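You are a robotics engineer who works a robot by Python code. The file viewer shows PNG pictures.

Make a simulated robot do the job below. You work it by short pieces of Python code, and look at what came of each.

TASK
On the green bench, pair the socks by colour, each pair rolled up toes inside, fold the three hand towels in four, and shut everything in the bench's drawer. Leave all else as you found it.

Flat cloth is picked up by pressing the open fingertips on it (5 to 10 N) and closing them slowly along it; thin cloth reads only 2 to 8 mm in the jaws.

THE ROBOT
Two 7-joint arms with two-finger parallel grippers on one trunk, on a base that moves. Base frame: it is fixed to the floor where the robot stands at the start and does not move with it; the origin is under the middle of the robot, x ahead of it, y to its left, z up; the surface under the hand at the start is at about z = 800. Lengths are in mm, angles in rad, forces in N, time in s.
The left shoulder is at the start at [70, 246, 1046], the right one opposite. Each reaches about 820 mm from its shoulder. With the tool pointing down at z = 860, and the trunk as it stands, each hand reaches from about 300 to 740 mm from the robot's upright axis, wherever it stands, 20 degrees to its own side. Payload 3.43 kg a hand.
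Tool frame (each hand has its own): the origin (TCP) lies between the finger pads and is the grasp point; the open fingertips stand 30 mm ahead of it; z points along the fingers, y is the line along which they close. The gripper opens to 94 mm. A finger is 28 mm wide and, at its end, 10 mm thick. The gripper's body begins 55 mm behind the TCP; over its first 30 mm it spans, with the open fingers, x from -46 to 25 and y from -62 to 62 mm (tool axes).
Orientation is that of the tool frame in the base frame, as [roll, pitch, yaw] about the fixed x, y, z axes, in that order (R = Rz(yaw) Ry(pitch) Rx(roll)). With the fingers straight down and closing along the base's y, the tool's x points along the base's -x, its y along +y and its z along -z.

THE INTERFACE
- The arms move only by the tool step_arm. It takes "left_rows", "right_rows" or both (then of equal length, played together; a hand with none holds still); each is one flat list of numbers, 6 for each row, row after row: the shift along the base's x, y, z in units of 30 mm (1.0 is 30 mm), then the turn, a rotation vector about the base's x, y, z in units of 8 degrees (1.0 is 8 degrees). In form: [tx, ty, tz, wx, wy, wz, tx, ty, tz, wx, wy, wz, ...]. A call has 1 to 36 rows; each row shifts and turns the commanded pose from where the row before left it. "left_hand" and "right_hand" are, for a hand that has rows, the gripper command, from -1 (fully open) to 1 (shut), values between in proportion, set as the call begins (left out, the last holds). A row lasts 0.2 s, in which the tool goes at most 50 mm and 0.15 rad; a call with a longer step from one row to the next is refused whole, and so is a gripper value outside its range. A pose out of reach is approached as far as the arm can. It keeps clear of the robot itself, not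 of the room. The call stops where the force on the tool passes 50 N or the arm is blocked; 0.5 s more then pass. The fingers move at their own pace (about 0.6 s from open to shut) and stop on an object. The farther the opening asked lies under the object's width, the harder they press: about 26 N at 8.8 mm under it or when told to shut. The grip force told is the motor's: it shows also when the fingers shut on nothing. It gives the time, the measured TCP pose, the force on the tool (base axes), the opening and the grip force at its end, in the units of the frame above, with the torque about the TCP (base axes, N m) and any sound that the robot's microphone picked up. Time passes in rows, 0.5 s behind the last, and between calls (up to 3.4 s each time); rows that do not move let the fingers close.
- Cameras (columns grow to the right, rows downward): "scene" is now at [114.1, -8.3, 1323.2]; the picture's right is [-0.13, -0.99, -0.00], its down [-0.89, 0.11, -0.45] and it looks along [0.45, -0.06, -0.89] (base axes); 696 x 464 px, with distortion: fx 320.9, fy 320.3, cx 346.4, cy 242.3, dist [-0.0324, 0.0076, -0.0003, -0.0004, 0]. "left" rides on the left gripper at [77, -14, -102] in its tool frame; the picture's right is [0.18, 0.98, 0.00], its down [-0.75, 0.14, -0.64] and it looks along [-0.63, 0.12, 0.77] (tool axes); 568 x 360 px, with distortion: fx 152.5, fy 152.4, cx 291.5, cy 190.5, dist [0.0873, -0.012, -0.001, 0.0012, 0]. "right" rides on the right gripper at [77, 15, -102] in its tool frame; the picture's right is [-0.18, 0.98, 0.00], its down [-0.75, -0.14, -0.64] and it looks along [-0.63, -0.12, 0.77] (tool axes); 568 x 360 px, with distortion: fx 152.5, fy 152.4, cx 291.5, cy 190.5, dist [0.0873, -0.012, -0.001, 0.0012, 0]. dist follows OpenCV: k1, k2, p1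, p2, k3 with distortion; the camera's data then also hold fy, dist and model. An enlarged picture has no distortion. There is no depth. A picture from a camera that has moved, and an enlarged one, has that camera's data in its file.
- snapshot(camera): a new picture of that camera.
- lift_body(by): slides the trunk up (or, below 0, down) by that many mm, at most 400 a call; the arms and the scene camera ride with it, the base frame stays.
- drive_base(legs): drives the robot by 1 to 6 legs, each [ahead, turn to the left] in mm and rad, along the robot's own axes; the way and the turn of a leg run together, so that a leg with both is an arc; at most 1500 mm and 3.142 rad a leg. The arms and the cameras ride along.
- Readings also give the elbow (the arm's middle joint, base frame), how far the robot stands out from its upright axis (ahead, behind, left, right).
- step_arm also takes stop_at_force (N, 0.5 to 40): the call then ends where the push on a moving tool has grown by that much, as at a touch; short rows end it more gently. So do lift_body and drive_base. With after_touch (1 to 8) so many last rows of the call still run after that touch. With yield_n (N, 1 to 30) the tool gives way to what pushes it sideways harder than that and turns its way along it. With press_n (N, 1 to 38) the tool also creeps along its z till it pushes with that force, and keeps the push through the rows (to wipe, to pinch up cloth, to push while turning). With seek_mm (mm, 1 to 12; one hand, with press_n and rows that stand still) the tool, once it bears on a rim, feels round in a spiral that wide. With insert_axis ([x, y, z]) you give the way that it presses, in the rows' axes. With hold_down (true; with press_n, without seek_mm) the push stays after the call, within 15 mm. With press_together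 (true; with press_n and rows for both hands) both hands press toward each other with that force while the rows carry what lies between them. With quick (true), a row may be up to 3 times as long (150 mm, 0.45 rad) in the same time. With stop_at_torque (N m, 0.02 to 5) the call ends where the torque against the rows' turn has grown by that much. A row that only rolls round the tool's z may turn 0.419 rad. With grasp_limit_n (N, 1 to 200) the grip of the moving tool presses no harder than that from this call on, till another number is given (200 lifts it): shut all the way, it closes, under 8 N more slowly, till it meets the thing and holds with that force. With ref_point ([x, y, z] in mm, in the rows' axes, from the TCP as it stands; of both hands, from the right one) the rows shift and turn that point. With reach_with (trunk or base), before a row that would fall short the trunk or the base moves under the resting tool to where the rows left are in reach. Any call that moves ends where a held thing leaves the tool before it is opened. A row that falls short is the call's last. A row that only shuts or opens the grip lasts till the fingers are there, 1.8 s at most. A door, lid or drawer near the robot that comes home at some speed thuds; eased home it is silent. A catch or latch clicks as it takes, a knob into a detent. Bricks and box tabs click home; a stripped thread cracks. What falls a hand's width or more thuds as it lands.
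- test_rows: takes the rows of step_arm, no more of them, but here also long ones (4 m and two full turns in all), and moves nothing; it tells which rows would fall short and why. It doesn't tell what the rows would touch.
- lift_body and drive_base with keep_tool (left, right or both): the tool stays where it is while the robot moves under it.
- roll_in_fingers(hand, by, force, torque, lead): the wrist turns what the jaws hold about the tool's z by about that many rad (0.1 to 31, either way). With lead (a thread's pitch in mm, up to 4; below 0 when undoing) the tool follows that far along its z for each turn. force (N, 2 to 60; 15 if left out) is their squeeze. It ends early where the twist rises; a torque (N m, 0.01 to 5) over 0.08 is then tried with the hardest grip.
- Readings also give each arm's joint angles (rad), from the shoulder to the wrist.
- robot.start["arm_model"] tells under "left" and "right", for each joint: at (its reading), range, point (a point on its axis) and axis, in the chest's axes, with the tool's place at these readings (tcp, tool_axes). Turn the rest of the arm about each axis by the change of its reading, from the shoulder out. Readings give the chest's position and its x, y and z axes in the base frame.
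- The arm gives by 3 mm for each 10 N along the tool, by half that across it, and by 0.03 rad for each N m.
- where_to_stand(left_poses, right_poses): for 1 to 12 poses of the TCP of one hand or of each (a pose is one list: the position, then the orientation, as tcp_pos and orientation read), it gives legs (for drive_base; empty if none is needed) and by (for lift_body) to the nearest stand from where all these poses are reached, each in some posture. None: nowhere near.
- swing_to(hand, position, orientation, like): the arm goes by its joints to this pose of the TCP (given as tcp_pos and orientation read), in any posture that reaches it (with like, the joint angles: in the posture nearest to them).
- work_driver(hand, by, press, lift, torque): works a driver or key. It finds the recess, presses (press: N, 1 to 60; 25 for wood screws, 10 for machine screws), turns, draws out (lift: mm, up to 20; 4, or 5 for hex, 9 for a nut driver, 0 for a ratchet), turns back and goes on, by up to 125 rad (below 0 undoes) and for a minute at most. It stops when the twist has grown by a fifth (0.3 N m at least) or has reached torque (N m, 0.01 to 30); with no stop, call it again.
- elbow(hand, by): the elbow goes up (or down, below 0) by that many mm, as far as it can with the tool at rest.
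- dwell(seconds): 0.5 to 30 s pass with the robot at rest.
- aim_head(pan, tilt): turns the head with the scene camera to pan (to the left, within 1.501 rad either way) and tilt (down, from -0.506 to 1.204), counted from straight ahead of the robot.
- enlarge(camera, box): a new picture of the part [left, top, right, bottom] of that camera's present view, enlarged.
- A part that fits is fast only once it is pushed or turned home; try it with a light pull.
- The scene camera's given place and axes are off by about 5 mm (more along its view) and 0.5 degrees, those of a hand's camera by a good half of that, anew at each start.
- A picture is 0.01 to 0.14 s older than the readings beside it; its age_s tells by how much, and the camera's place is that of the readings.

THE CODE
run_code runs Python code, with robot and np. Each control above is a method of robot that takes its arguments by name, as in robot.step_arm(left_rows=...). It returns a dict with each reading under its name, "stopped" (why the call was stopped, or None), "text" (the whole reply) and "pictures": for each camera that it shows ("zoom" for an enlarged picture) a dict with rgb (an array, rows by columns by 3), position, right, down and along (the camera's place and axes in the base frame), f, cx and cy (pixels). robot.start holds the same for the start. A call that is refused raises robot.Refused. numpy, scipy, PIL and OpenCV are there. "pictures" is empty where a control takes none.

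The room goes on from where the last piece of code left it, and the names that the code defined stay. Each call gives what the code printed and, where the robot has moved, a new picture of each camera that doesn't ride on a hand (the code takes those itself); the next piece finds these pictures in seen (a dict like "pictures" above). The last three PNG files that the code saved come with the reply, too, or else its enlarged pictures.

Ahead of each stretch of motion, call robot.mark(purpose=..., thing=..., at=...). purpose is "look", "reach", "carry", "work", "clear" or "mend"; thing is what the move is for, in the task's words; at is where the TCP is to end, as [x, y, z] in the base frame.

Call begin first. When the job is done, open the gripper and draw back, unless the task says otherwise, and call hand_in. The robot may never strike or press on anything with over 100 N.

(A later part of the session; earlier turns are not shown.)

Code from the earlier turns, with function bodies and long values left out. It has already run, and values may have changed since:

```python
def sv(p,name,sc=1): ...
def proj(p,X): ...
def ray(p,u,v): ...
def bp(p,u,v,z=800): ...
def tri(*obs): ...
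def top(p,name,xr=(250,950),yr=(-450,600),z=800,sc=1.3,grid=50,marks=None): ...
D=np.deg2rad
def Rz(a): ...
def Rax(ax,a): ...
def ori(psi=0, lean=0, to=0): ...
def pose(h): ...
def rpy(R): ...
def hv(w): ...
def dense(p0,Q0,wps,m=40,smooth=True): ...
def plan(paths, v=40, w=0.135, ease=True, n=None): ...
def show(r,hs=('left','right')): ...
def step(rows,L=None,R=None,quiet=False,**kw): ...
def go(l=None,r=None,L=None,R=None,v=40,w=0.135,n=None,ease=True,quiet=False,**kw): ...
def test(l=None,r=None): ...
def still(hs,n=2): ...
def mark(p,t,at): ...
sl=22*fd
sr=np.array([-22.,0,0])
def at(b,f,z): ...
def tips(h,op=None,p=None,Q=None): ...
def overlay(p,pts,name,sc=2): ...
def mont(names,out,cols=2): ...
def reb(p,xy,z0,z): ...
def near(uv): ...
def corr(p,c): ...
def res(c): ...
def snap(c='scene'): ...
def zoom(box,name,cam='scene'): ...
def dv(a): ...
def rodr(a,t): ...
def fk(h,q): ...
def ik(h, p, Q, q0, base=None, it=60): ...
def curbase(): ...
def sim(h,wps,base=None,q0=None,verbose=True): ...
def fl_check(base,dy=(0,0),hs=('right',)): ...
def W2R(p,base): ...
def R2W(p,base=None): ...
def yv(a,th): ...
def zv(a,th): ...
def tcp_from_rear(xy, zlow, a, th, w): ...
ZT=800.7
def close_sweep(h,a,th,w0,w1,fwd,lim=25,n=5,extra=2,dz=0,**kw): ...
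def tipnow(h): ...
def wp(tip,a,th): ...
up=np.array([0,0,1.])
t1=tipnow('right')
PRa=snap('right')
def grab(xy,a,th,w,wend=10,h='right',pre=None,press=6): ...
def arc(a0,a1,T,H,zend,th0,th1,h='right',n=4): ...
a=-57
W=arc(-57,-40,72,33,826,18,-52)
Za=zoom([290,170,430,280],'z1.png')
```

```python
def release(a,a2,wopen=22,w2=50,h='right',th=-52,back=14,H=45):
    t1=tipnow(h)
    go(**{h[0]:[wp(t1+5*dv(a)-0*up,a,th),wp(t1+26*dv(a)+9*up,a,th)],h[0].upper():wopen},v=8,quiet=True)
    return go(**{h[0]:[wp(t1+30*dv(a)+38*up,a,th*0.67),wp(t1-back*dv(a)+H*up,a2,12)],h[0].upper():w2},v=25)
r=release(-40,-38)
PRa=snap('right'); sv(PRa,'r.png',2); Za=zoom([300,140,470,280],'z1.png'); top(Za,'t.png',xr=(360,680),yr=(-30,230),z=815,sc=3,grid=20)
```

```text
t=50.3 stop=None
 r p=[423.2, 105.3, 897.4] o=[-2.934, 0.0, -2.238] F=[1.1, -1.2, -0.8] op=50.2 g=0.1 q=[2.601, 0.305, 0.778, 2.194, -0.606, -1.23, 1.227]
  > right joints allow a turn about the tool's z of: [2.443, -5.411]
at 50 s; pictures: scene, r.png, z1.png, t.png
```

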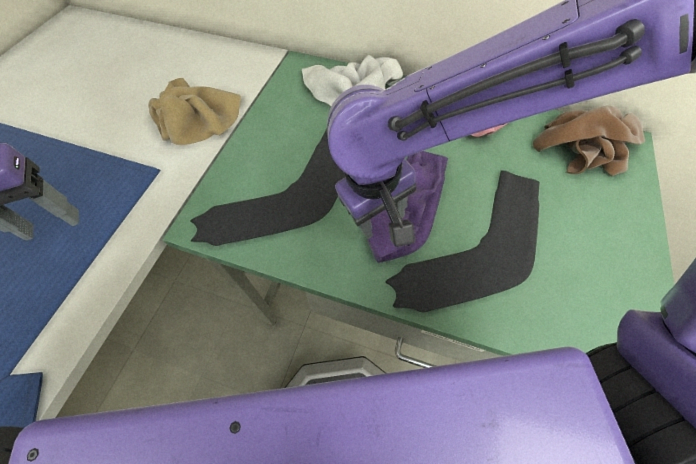

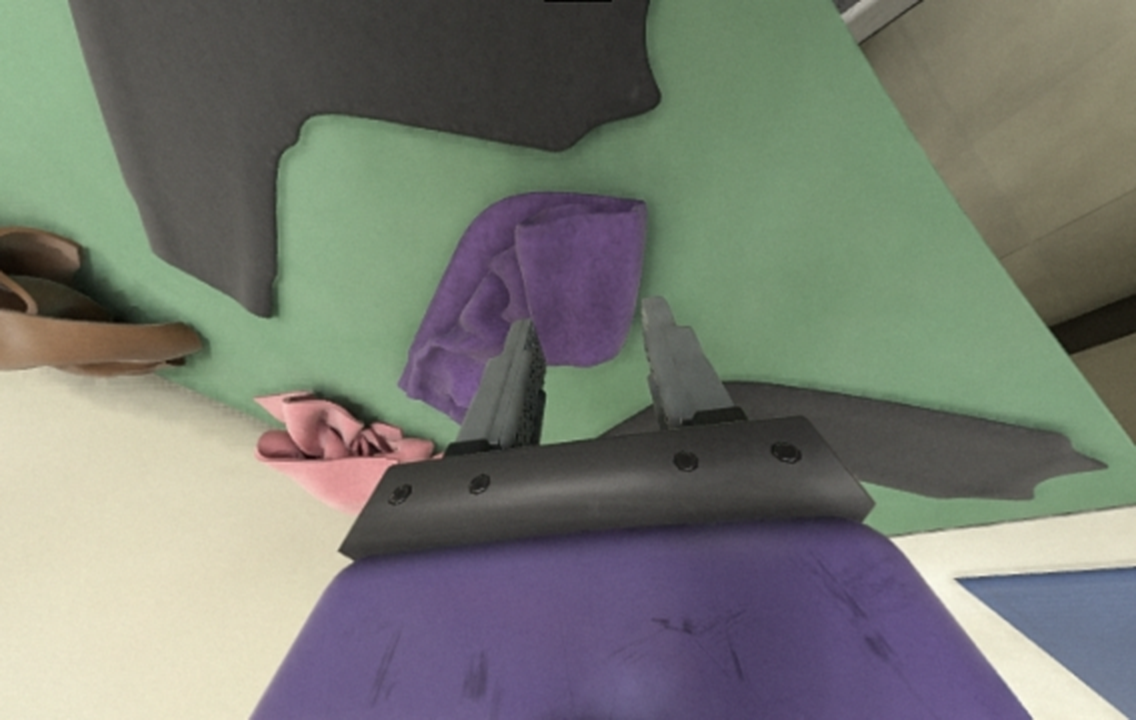

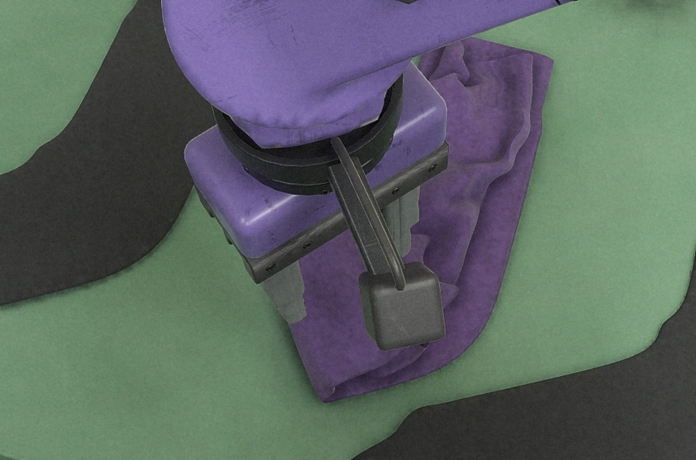

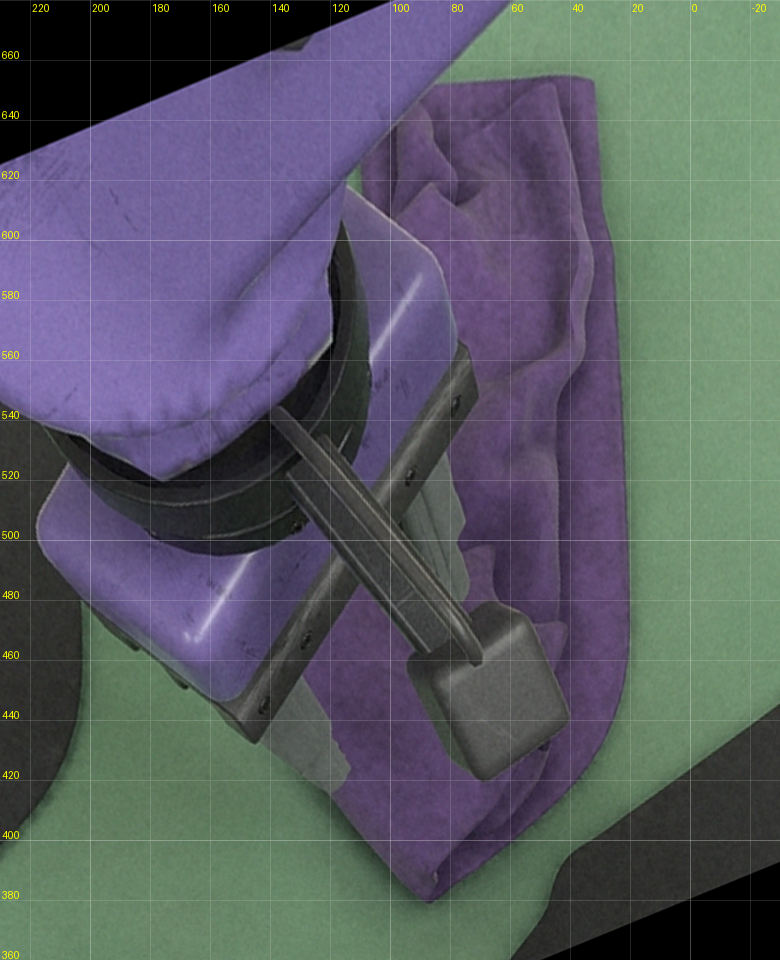

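```python
top(PRa,'t.png',xr=(360,600),yr=(-10,200),z=818,sc=4,grid=20); Zb=zoom([180,80,350,215],'z2.png','right')
```

```text
at 50 s; pictures: t.png, z2.png
```

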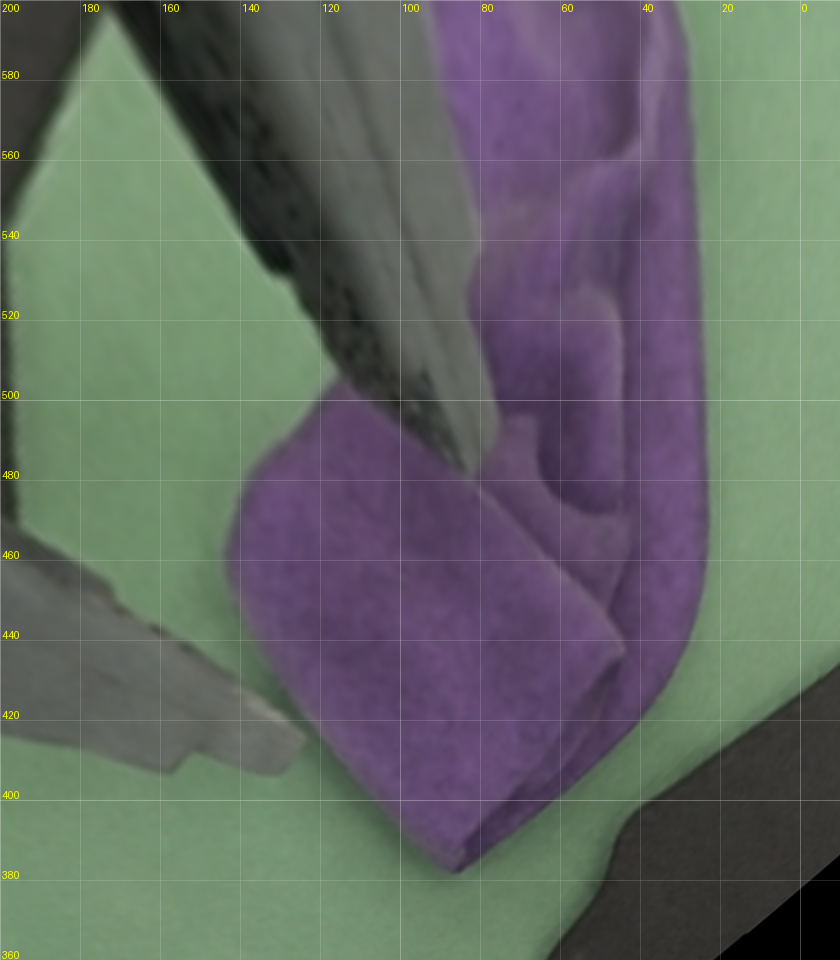

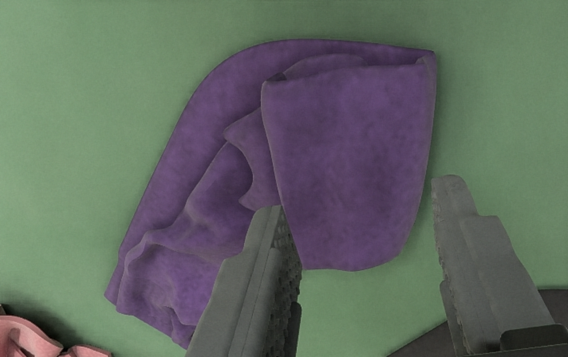

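```python
def arc(a0,a1,T,H,zend,th0,th1,am=None,h='right',n=4):
    t0=tipnow(h); am=(a0+a1)/2 if am is None else am; W=[]
    for k in range(1,n+1):
        f=k/n; ph=np.pi*f
        tip=t0+dv(am)*T/2*(1-np.cos(ph))+up*(H*np.sin(ph)+(zend-t0[2])*f)
        W.append(wp(tip,a0+(a1-a0)*f,th0+(th1-th0)*f))
    return W
ZT=800.3
mark('work','purple socks, roll',[430,103,835])
r=grab((416,120),-50,22,42,wend=12)
sv(snap('right'),'r0.png',2)
W=arc(-50,-8,78,33,831,22,-50,am=-22)
t=test(r=W)
if 'every row' in t['text'] and r['right_opening']>5:
    mark('work','purple socks, roll',W[-1][0])
    r=go(r=W,v=20,w=0.13)
sv(snap('right'),'r.png',2); Za=zoom([320,140,490,280],'z1.png')
```

```text
low 800.2 [-0.2, 1.9, 7.5] [0.21, 0.22, -0.04]
t=53.9 stop=None
 r p=[430.4, 103.1, 836.6] o=[-2.751, 0.002, -2.436] F=[-2.1, 0.9, 15.0] op=7.7 g=21.9 q=[2.506, 0.021, 0.681, 2.112, -0.644, -1.157, 1.471]
  > right joints allow a turn about the tool's z of: [1.222, -5.585]
every row is in reach
t=56.9 stop=None
 r p=[534.1, 60.3, 845.0] o=[2.265, 0.002, -1.71] F=[2.2, -2.0, 1.3] op=6.3 g=18.0 q=[1.92, 0.754, 0.834, 1.491, 0.145, -1.848, 0.023]
  > right joints allow a turn about the tool's z of: [3.665, -4.189]
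at 57 s; pictures: scene, r0.png, r.png, z1.png
```

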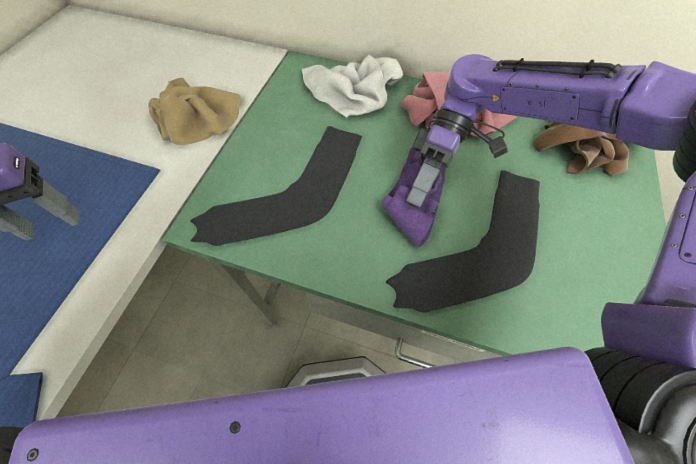

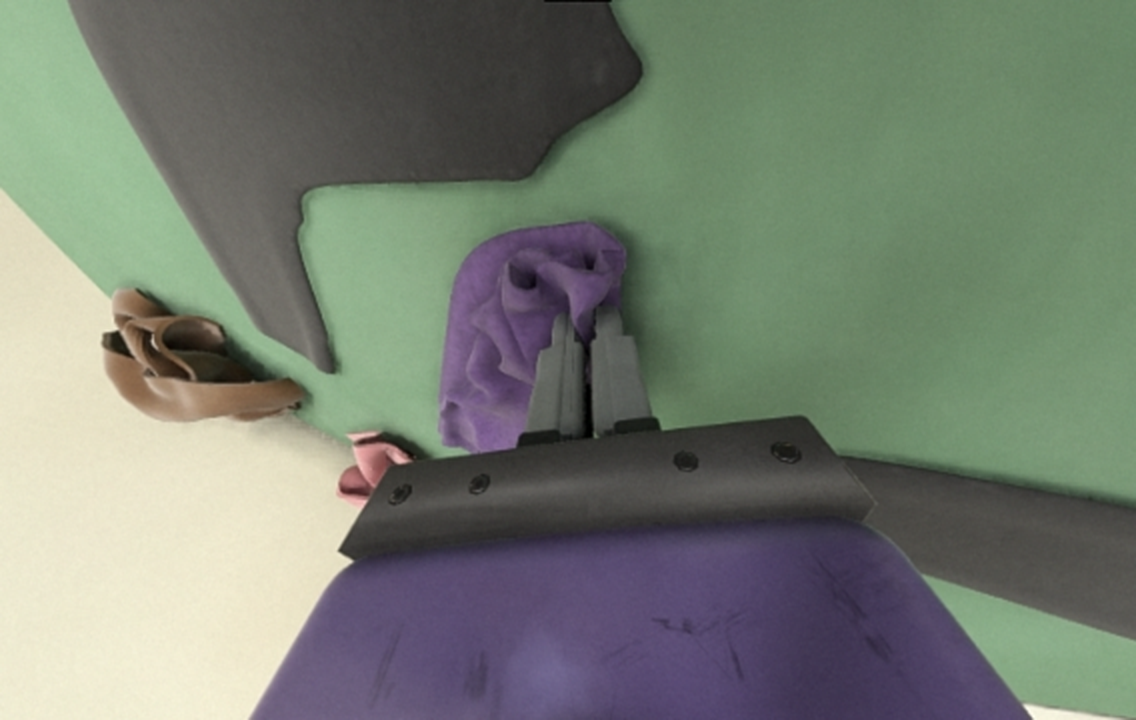

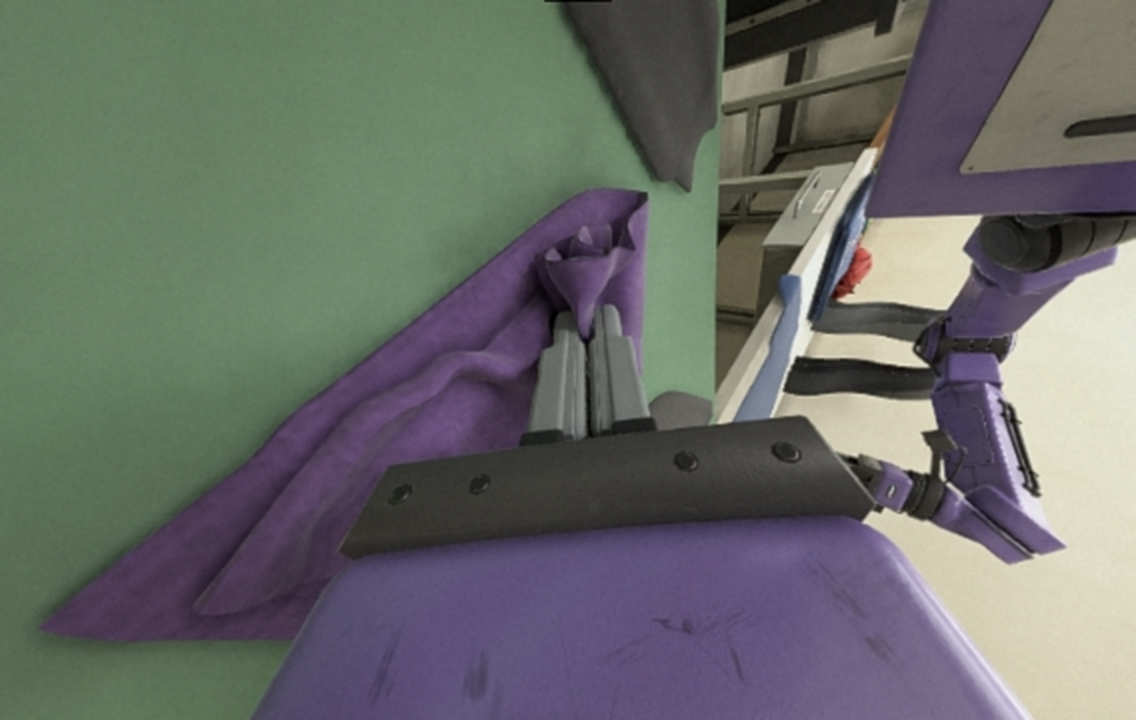

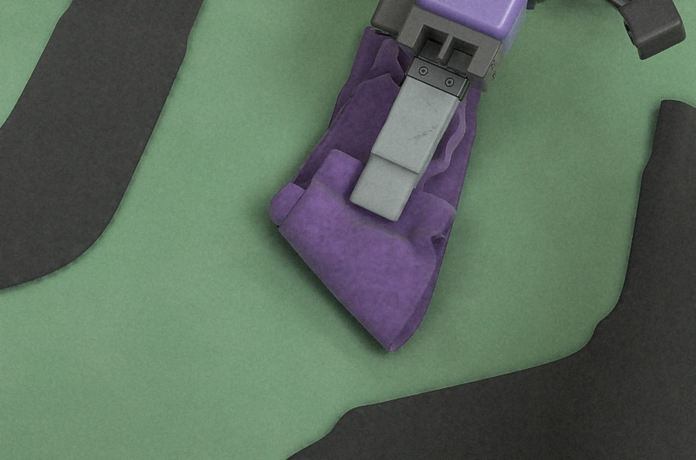

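```python
r=release(-8,-15,wopen=24,w2=58,th=-50,back=24,H=42)
PRa=snap('right'); Zb=zoom([150,70,380,225],'z2.png','right'); Za=zoom([330,125,480,265],'z1.png'); top(PRa,'t.png',xr=(400,690),yr=(-20,190),z=820,sc=3.5,grid=20)
```

```text
t=61.2 stop=None
 r p=[481.9, 68.9, 897.5] o=[-2.934, -0.003, -1.836] F=[1.6, -2.6, -1.5] op=58.3 g=0.1 q=[2.539, 0.609, 0.728, 2.236, -0.846, -1.33, 0.819]
  > right joints allow a turn about the tool's z of: [3.142, -4.712]
at 61 s; pictures: scene, z2.png, z1.png, t.png
```

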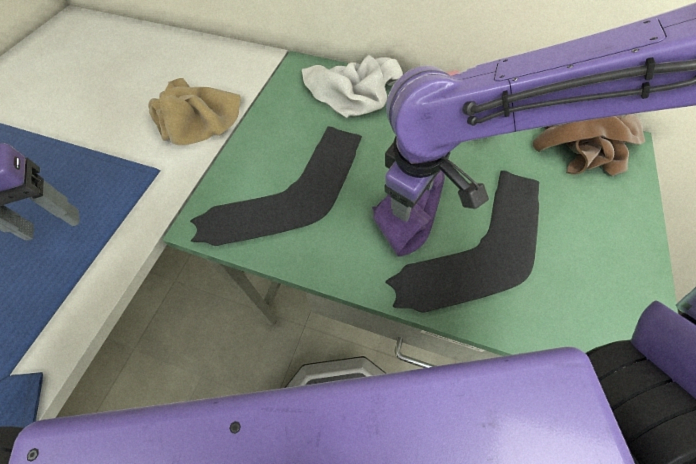

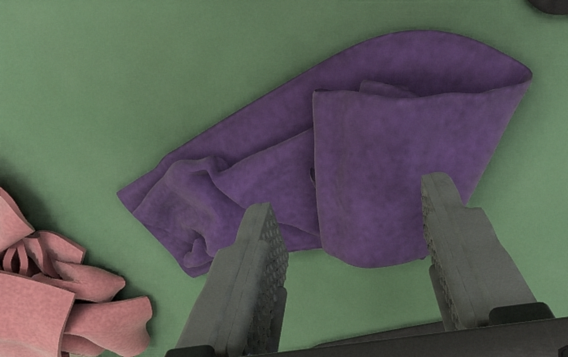

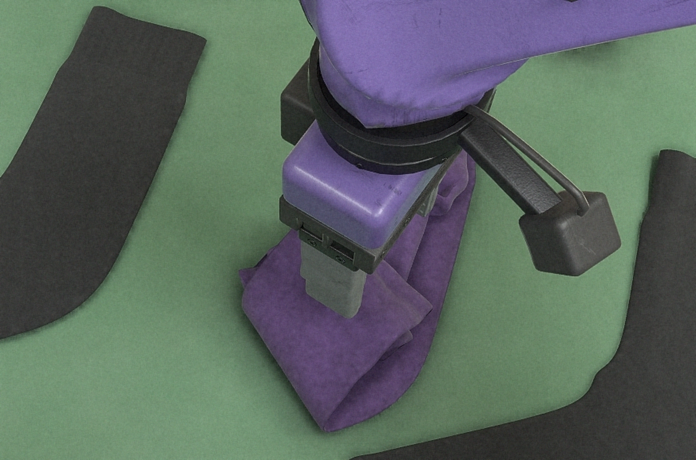

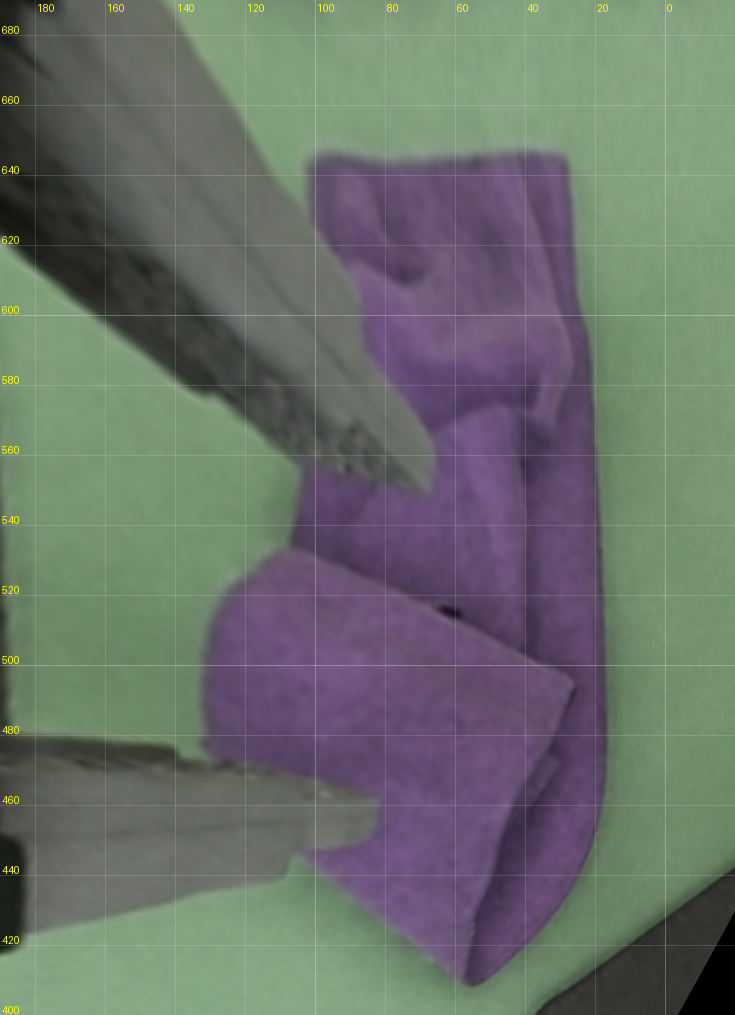

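```python
def grab(xy,a,th,w,wend=10,h='right',pre=None,press=5,dz=1.5):
    g=tcp_from_rear(xy,ZT+2.0,a,th,w)
    r=go(**{h[0]:(pre or [])+[(g,ori(a+90,th,a))],h[0].upper():w},v=25,quiet=True)
    r=step(still((h,),3),press_n=press,quiet=True)
    p,Q=pose(h); print('low',(p+30*Q[:,2]-yv(a,th)*(w/2+10))[2].round(1),r[h+'_ft_force'],r[h+'_torque'])
    return close_sweep(h,a,th,w,wend,(w-wend)/2*np.cos(D(th)),n=3,extra=3,dz=dz)
mark('work','purple socks, roll',[455,82,838])
g=tcp_from_rear((433,95),ZT+38,-33,22,52)
r=grab((435,94),-33,22,52,wend=14,pre=[(g,ori(-33+90,22,-33))])
sv(snap('right'),'r0.png',1.5)
W=arc(-33,-2,100,38,834,22,-46,am=-9)
t=test(r=W)
if 'every row' in t['text'] and r['right_opening']>5:
    mark('work','purple socks, roll',W[-1][0])
    r=go(r=W,v=22,w=0.13)
sv(snap('right'),'r.png',1.5); Za=zoom([330,125,480,265],'z1.png')
```

```text
low 800.1 [-0.5, -2.0, 7.6] [0.31, 0.34, 0.0]
t=65.2 stop=None
 r p=[459.8, 77.3, 835.7] o=[-2.758, 0.005, -2.143] F=[-3.6, 1.4, 7.5] op=9.6 g=25.9 q=[2.475, 0.236, 0.658, 2.229, -0.955, -1.169, 1.321]
  > right joints allow a turn about the tool's z of: [2.269, -5.061]
every row is in reach
t=68.4 stop=None
 r p=[591.9, 54.5, 851.3] o=[2.342, -0.004, -1.599] F=[1.8, -2.1, 0.3] op=9.3 g=25.5 q=[1.894, 0.621, 0.81, 1.215, 0.23, -2.079, -0.026]
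  > right joints allow a turn about the tool's z of: [3.491, -3.84]
at 69 s; pictures: scene, r0.png, r.png, z1.png
```

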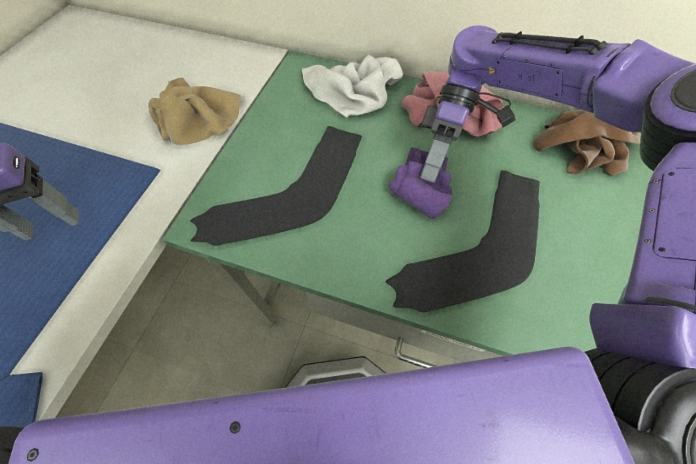

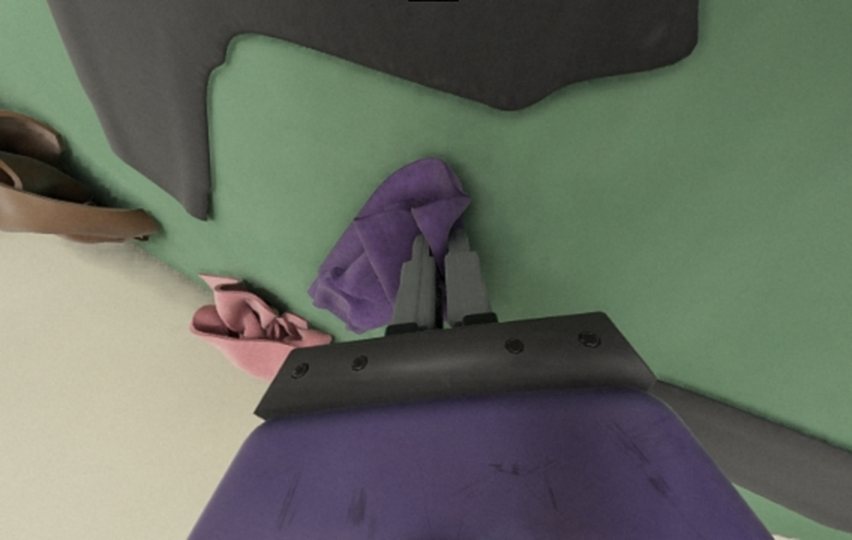

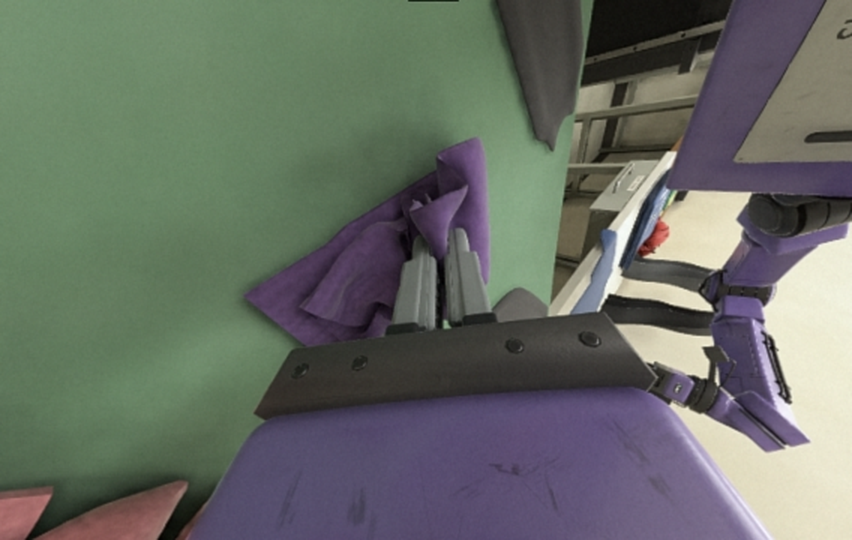

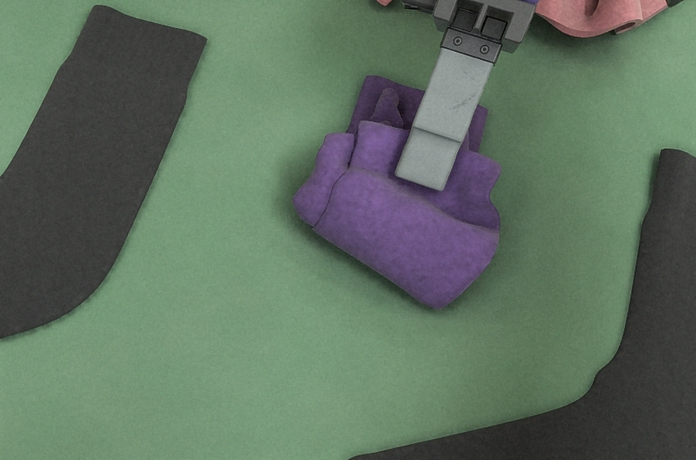

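```python
def release(a,a2,wopen=22,w2=50,h='right',th=-52,back=14,H=45,push=8):
    t1=tipnow(h)
    go(**{h[0]:[wp(t1+push*dv(a)-4*up,a,th)]},n=1,quiet=True)
    t1=tipnow(h)
    go(**{h[0]:[wp(t1+5*dv(a)+1*up,a,th),wp(t1+26*dv(a)+12*up,a,th)],h[0].upper():wopen},v=8,quiet=True)
    return go(**{h[0]:[wp(t1+28*dv(a)+42*up,a,th*0.67),wp(t1-back*dv(a)+H*up,a2,12)],h[0].upper():w2},v=25)
r=release(-2,-8,wopen=26,w2=64,th=-46,back=36,H=46)
PRa=snap('right'); Zb=zoom([150,70,380,225],'z2.png','right'); Za=zoom([330,125,480,265],'z1.png'); top(PRa,'t.png',xr=(440,690),yr=(-30,190),z=822,sc=3.5,grid=20)
```

```text
t=74.1 stop=None
 r p=[537.4, 56.4, 902.0] o=[-2.936, 0.005, -1.71] F=[1.6, -2.8, -2.1] op=64.3 g=0.0 q=[2.492, 0.74, 0.702, 2.138, -0.908, -1.379, 0.564]
  > right joints allow a turn about the tool's z of: [3.665, -3.84]
at 74 s; pictures: scene, z2.png, z1.png, t.png
```

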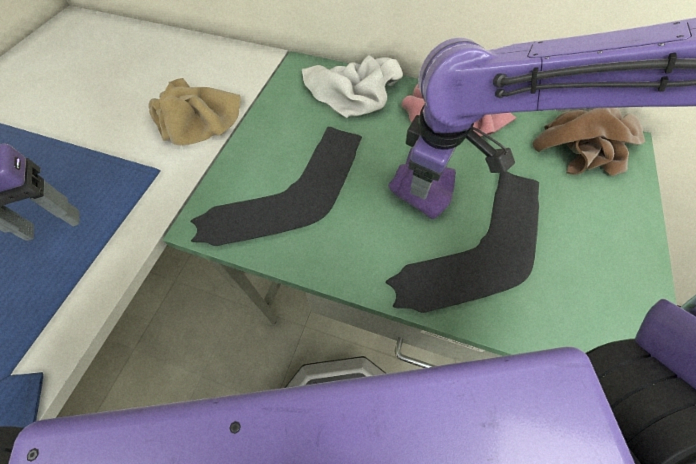

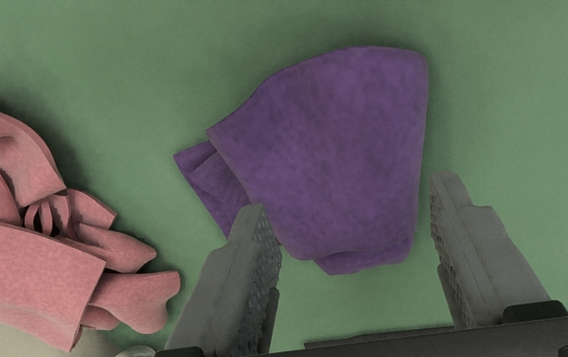

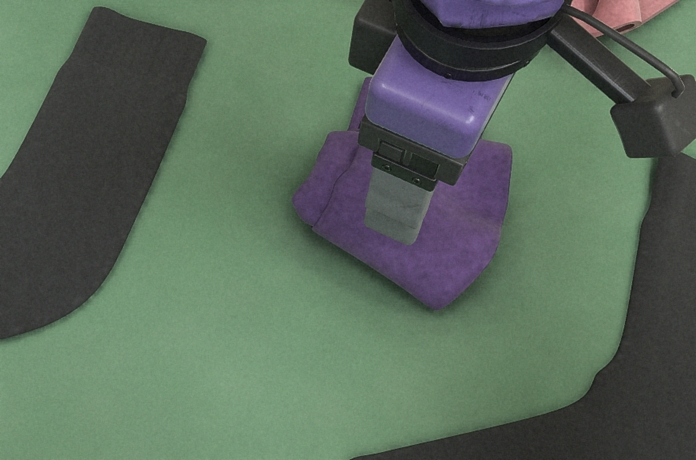

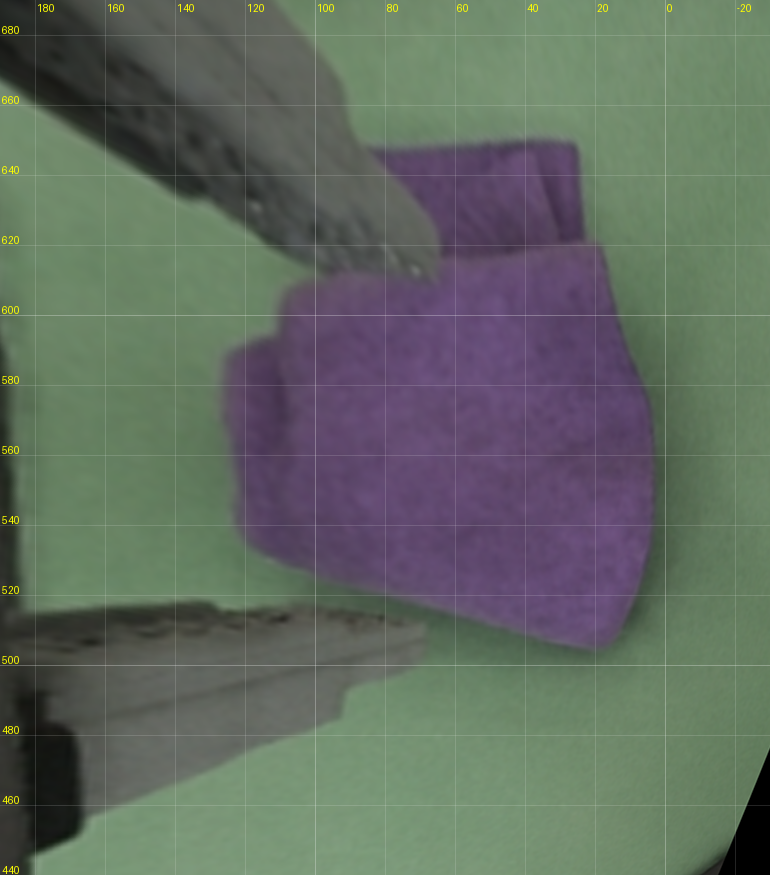

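```python
print(tri((Za,511,148),(Zb,207,131)))
print(tri((Za,437,309),(Zb,426,57)))
print(tri((Za,328,133),(Zb,330,275)))
print(tri((Za,294,203),(Zb,408,258)))
def fing(p,Q,w): pass
for tgt,a_ in (([470,-340,850],-10),([500,-345,850],0),([600,-345,850],0)):
    o=sim('right',[(np.array([560,60,900]),ori(84,-10,-6)),(np.array(tgt)+[0,0,40],ori(90+a_,-30,a_)),(np.array(tgt),ori(90+a_,-50,a_))])
```

```text
(array([603.55258539,  14.47438022, 843.24970998]), [0.6105943663960192, 0.6105943663959523])
(array([505.97771756,  21.6028998 , 805.42296626]), [1.2167669225701216, 1.2167669225701925])
(array([580.94543775, 116.62682043, 834.07547023]), [0.11449619978264791, 0.11449619978273144])
(array([533.44934818, 120.30063366, 822.2401189 ]), [0.023839782599541712, 0.0238397825994382])
   r [560  60 900] err 0 0.00 [ 2.32  0.78  0.76  1.84 -0.49 -1.53  0.21] elbow [ 477. -244. 1181.]
   r [ 470 -340  890] err 0 0.00 [ 1.63  2.14  1.56  2.02 -0.01 -2.83  0.35] elbow [ 244. -457. 1038.]
   r [ 470 -340  850] err 0 0.00 [ 1.36  1.95  1.51  1.79  0.17 -2.83  0.28] elbow [ 301. -449. 1062.]
   r [560  60 900] err 0 0.00 [ 2.32  0.78  0.76  1.84 -0.49 -1.53  0.21] elbow [ 477. -244. 1181.]
   r [ 500 -345  890] err 0 0.00 [ 1.54  2.03  1.62  1.93 -0.06 -2.83  0.17] elbow [ 277. -454. 1051.]
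   r [ 500 -345  850] err 0 0.00 [ 1.01  1.84  1.79  1.7   0.13 -2.83  0.1 ] elbow [ 340. -435. 1078.]
   r [560  60 900] err 0 0.00 [ 2.32  0.78  0.76  1.84 -0.49 -1.53  0.21] elbow [ 477. -244. 1181.]
   r [ 600 -345  890] err 0 0.00 [ 1.29  1.7   1.84  1.5  -0.08 -2.83  0.06] elbow [ 368. -423. 1057.]
   r [ 600 -345  850] err 28 0.08 [ 0.3   1.67  2.54  1.39  0.09 -2.83  0.  ] elbow [ 391. -409. 1065.]
at 74 s; pictures: none, as the robot has not moved
```

```python
a=-5
g=tcp_from_rear((511,66),ZT+1.5,a,6,94); print(g)
mark('work','purple socks, roll',g)
r=go(r=[(g+[-2,0,42],ori(a+90,7,a)),(g,ori(a+90,6,a))],R=94,v=14)
sv(snap('right'),'r0.png',1.5)
rw=np.zeros((6,6)); rw[:3,:3]=(dv(a)*6-[0,0,2])/3/30
r=step({'right':rw},R=24,grasp_limit_n=10)
Zb=zoom([150,70,380,225],'z2.png','right'); Za=zoom([330,125,480,265],'z1.png')
```

```text
[554.44073862  62.19942784 837.59377927]
t=75.7 stop=None
 r p=[554.0, 62.3, 838.5] o=[-3.03, -0.004, -1.663] F=[2.4, -3.3, 0.7] op=94.0 g=0.2 q=[2.293, 0.73, 0.695, 2.028, -0.983, -1.265, 0.422]
  > right joints allow a turn about the tool's z of: [3.84, -3.665]
t=78.4 stop=None
 r p=[561.0, 62.0, 838.1] o=[-3.026, -0.004, -1.662] F=[4.4, -3.2, 4.2] op=50.4 g=3.0 q=[2.288, 0.728, 0.691, 2.009, -0.981, -1.264, 0.4]
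  > right joints allow a turn about the tool's z of: [3.84, -3.665]
at 80 s; pictures: scene, r0.png, z2.png, z1.png
```

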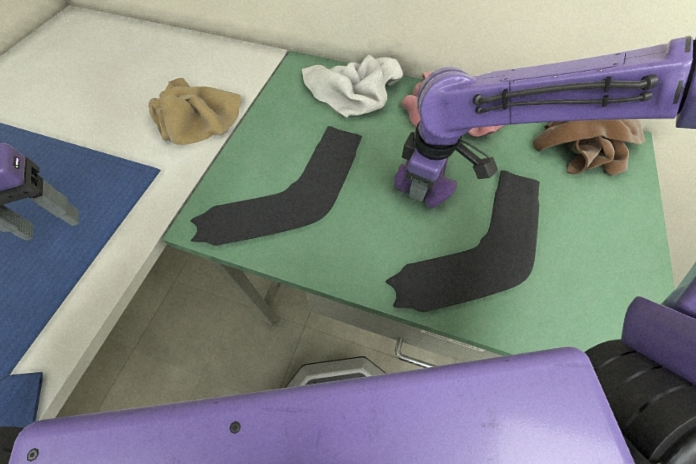

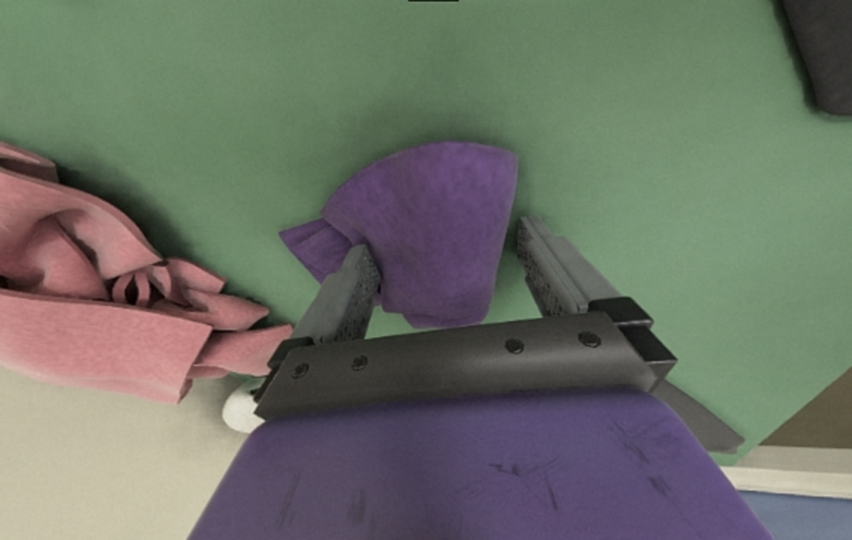

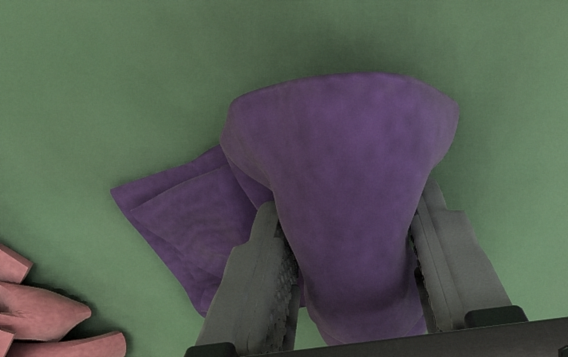

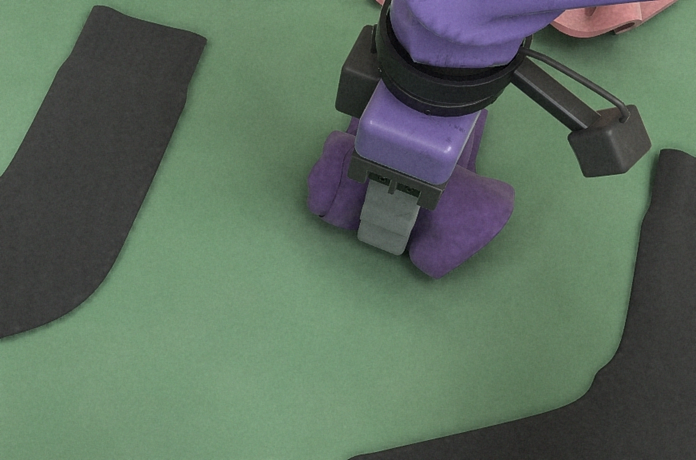

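```python
def wpc(c,a,th,d=5): return (np.array(c,float)-d*zv(a,th),ori(a+90,th,a))
W=[wpc([560,62,848],-5,-15),wpc([570,61,853],-5,-42),wpc([586,60,852],-5,-66)]
t=test(r=W)
if 'every row' in t['text']:
    mark('work','purple socks, roll',W[-1][0])
    r=go(r=W,R=40,v=15,w=0.12,grasp_limit_n=10)
Zb=zoom([150,70,380,225],'z2.png','right'); Za=zoom([330,115,480,255],'z1.png')
```

```text
every row is in reach
t=83.5 stop=None
 r p=[589.7, 60.2, 851.5] o=[1.983, 0.002, -1.66] F=[1.9, -1.8, 0.0] op=38.4 g=0.8 q=[1.702, 0.522, 0.815, 0.927, 0.838, -2.562, 0.265]
  > right joints allow a turn about the tool's z of: [2.967, -3.665]
at 84 s; pictures: scene, z2.png, z1.png
```

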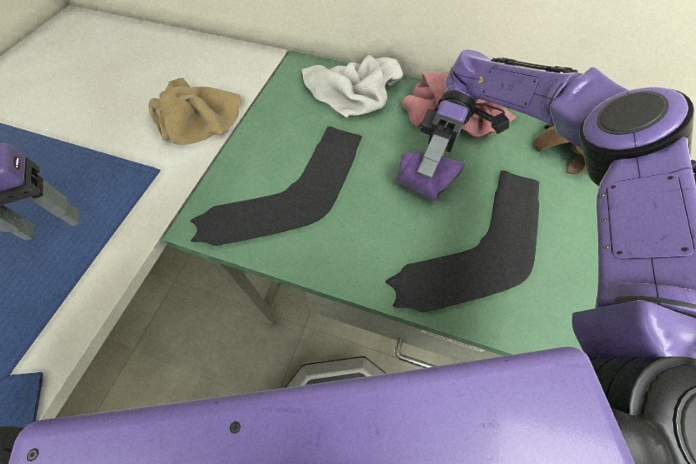

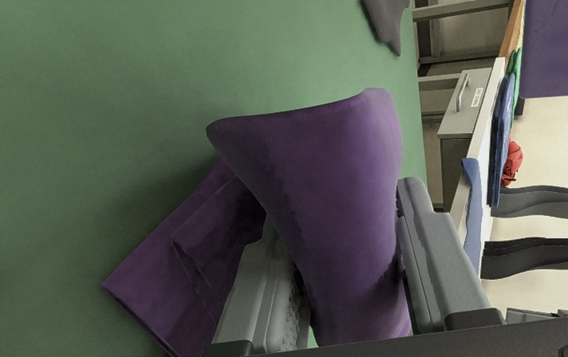

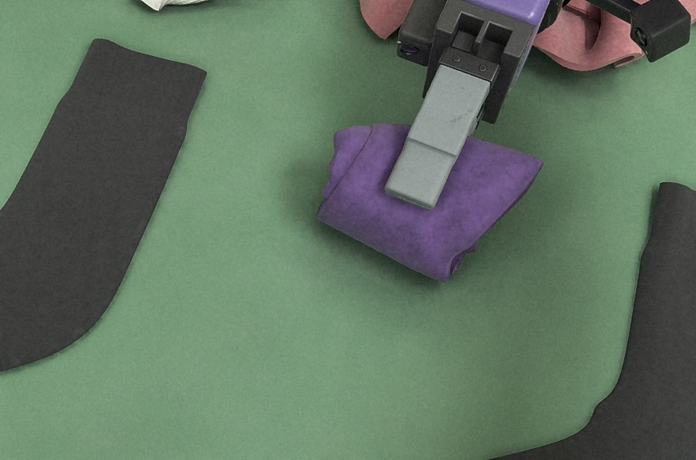

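```python
print(bp(Zb,101,287,803),bp(Zb,165,355,803),bp(Zb,217,160,803))
print(tri((Za,543,161),(Zb,206,130)),tri((Za,447,282),(Zb,385,90)))
print(tips('right').round())
sv(snap('right'),'r.png',2); sv(snap('left'),'l.png',2)
```

```text
[637.09177744  32.71428228 803.        ] [637.94328667  66.31561405 803.        ] [577.51006129  27.84146226 803.        ]
(array([ 6.18025240e+02, -3.78330011e-01,  8.48530296e+02]), [1.173148957147711, 1.1731489571477636]) (array([515.65745034,  30.58494158, 847.6040724 ]), [0.16841486322710636, 0.16841486322708646])
[[571.  76. 822.]
 [569.  48. 822.]
 [575.  76. 813.]
 [573.  48. 813.]
 [556.  77. 857.]
 [553.  49. 857.]
 [552.  78. 866.]
 [549.  50. 866.]]
at 84 s; pictures: r.png, l.png
```

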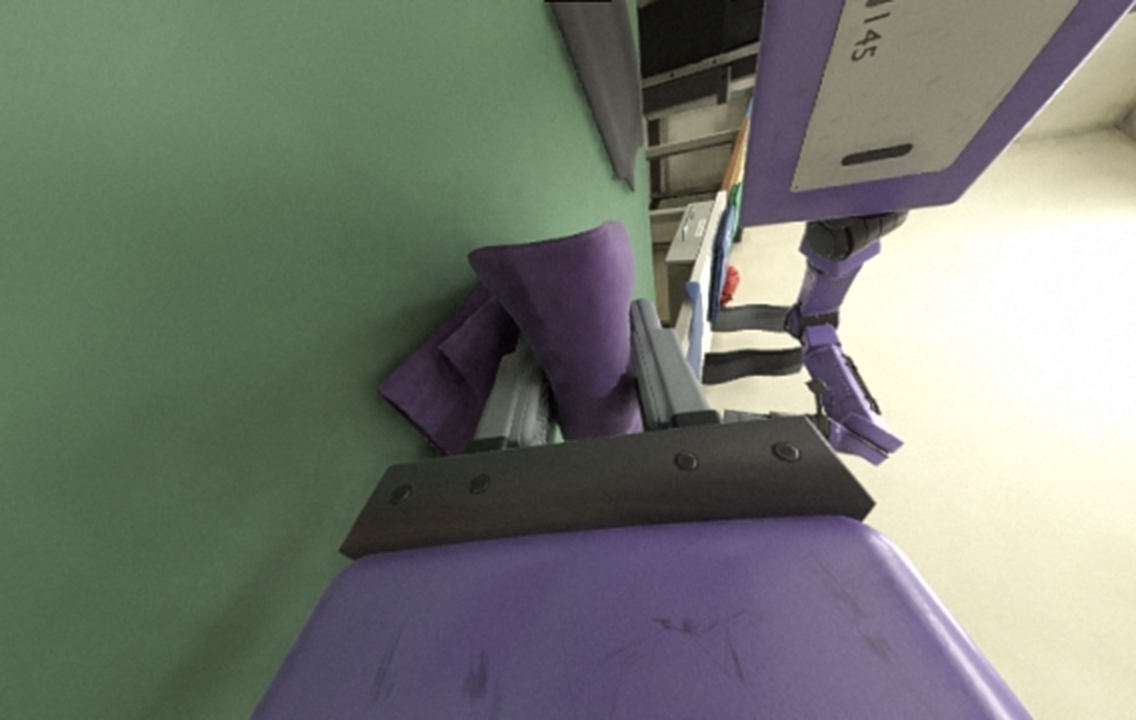

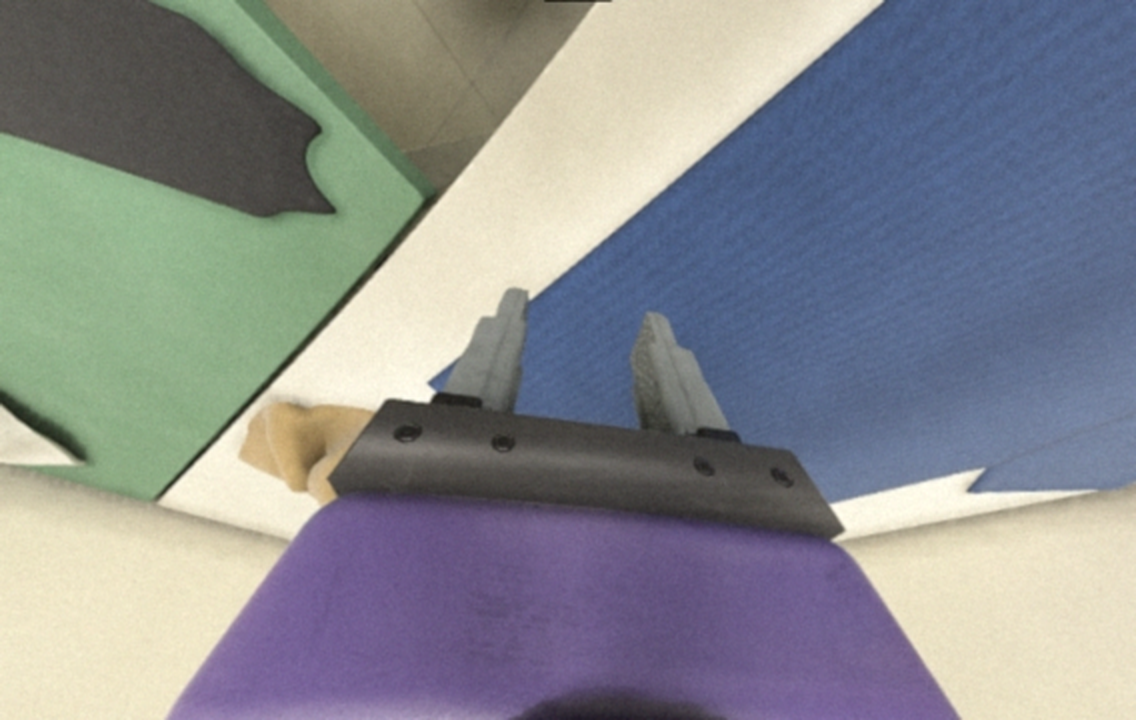

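```python
def wpu(ut,a,th,w):   # pose from the upper (rear) finger's inner tip
    return (np.array(ut,float)+yv(a,th)*w/2-30*zv(a,th),ori(a+90,th,a))
A=[wpu([577,61,855],-5,-63,38)]
B=[wpu([586,60,861],-5,-52,52),wpu([612,58,864],-5,-42,52),wpu([628,57,885],-5,-30,52)]
t=test(r=A+B)
if 'every row' in t['text']:
    r=go(r=A,v=12,quiet=True)
    mark('clear','purple socks',[560,30,940])
    r=go(r=B+[(np.array([590,45,945.]),ori(88,-5,-5))],R=52,v=14,w=0.12)
Zb=zoom([130,50,400,235],'z2.png','right'); Za=zoom([350,115,500,255],'z1.png')
```

```text
every row is in reach
t=88.1 stop=None
 r p=[589.8, 45.6, 944.8] o=[3.058, 0.002, -1.607] F=[1.9, -2.8, -1.5] op=52.4 g=0.1 q=[2.409, 0.799, 0.768, 1.782, -0.476, -1.646, 0.155]
  > right joints allow a turn about the tool's z of: [3.84, -4.014]
at 88 s; pictures: scene, z2.png, z1.png
```

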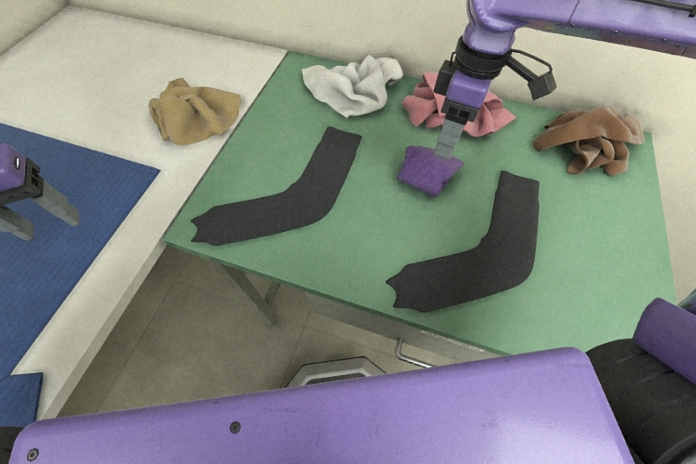

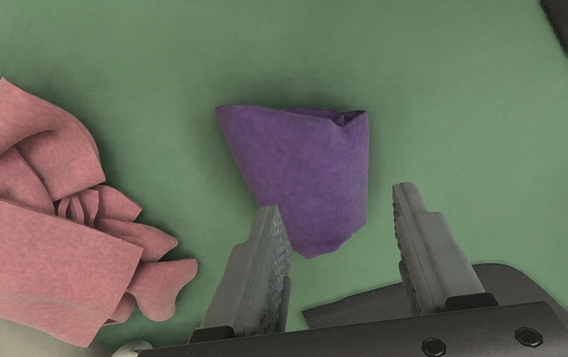

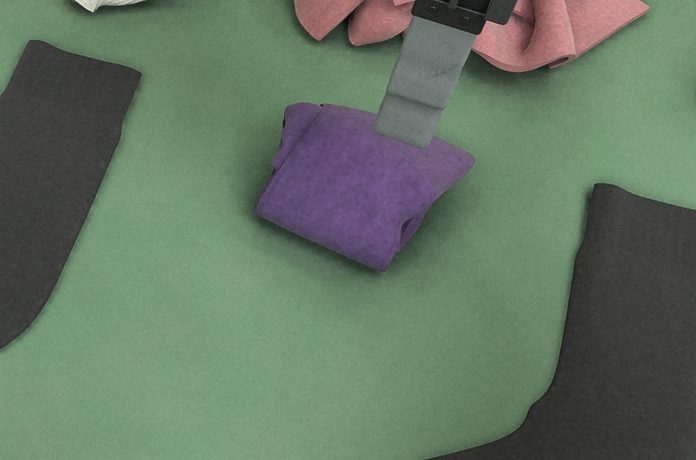

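```python
QR=ori(90); QL=ori(35)
gL=np.array([349.5,362,836.]); gR=np.array([590,250,836.]); off=np.array([24.5,-377,0])
wl=[([320,410,900],ori(37)),(gL+[0,0,22],QL),(gL,QL)]; wr=[([590,180,925],QR),(gR+[0,0,22],QR),(gR,QR)]
t=test(l=wl+[(gL+sl+[0,0,130],QL),(gL+sl+off+[0,-30,110],QL),(gL+sl+off+[0,0,5],QL)],r=wr+[(gR+sr+[0,0,130],QR),(gR+sr+off+[0,-30,110],QR),(gR+sr+off+[0,0,5],QR)])
if 'every row' in t['text']:
    mark('reach','black sock',gR)
    r=go(l=wl,r=wr,L=48,R=48,v=32,grasp_limit_n=25)
    r=step(still(('left','right'),4),press_n=7)
    a1=np.zeros((6,6));a2=np.zeros((6,6)); a1[:3,:3]=sl/3/30; a2[:3,:3]=sr/3/30
    r=step({'left':a1,'right':a2},L=0,R=0,press_n=7,grasp_limit_n=25)
    sv(snap('left'),'l.png',1.5); sv(snap('right'),'r.png',1.5)
```

```text
left hand would fall short: row 5 (row 5: the arm would meet the robot's body; short by 21.0 mm and 0.0 rad; another posture of the arm reaches the last pose; with reach_with the robot looks for a place from which the rows are in reach)
at 88 s; pictures: scene
```

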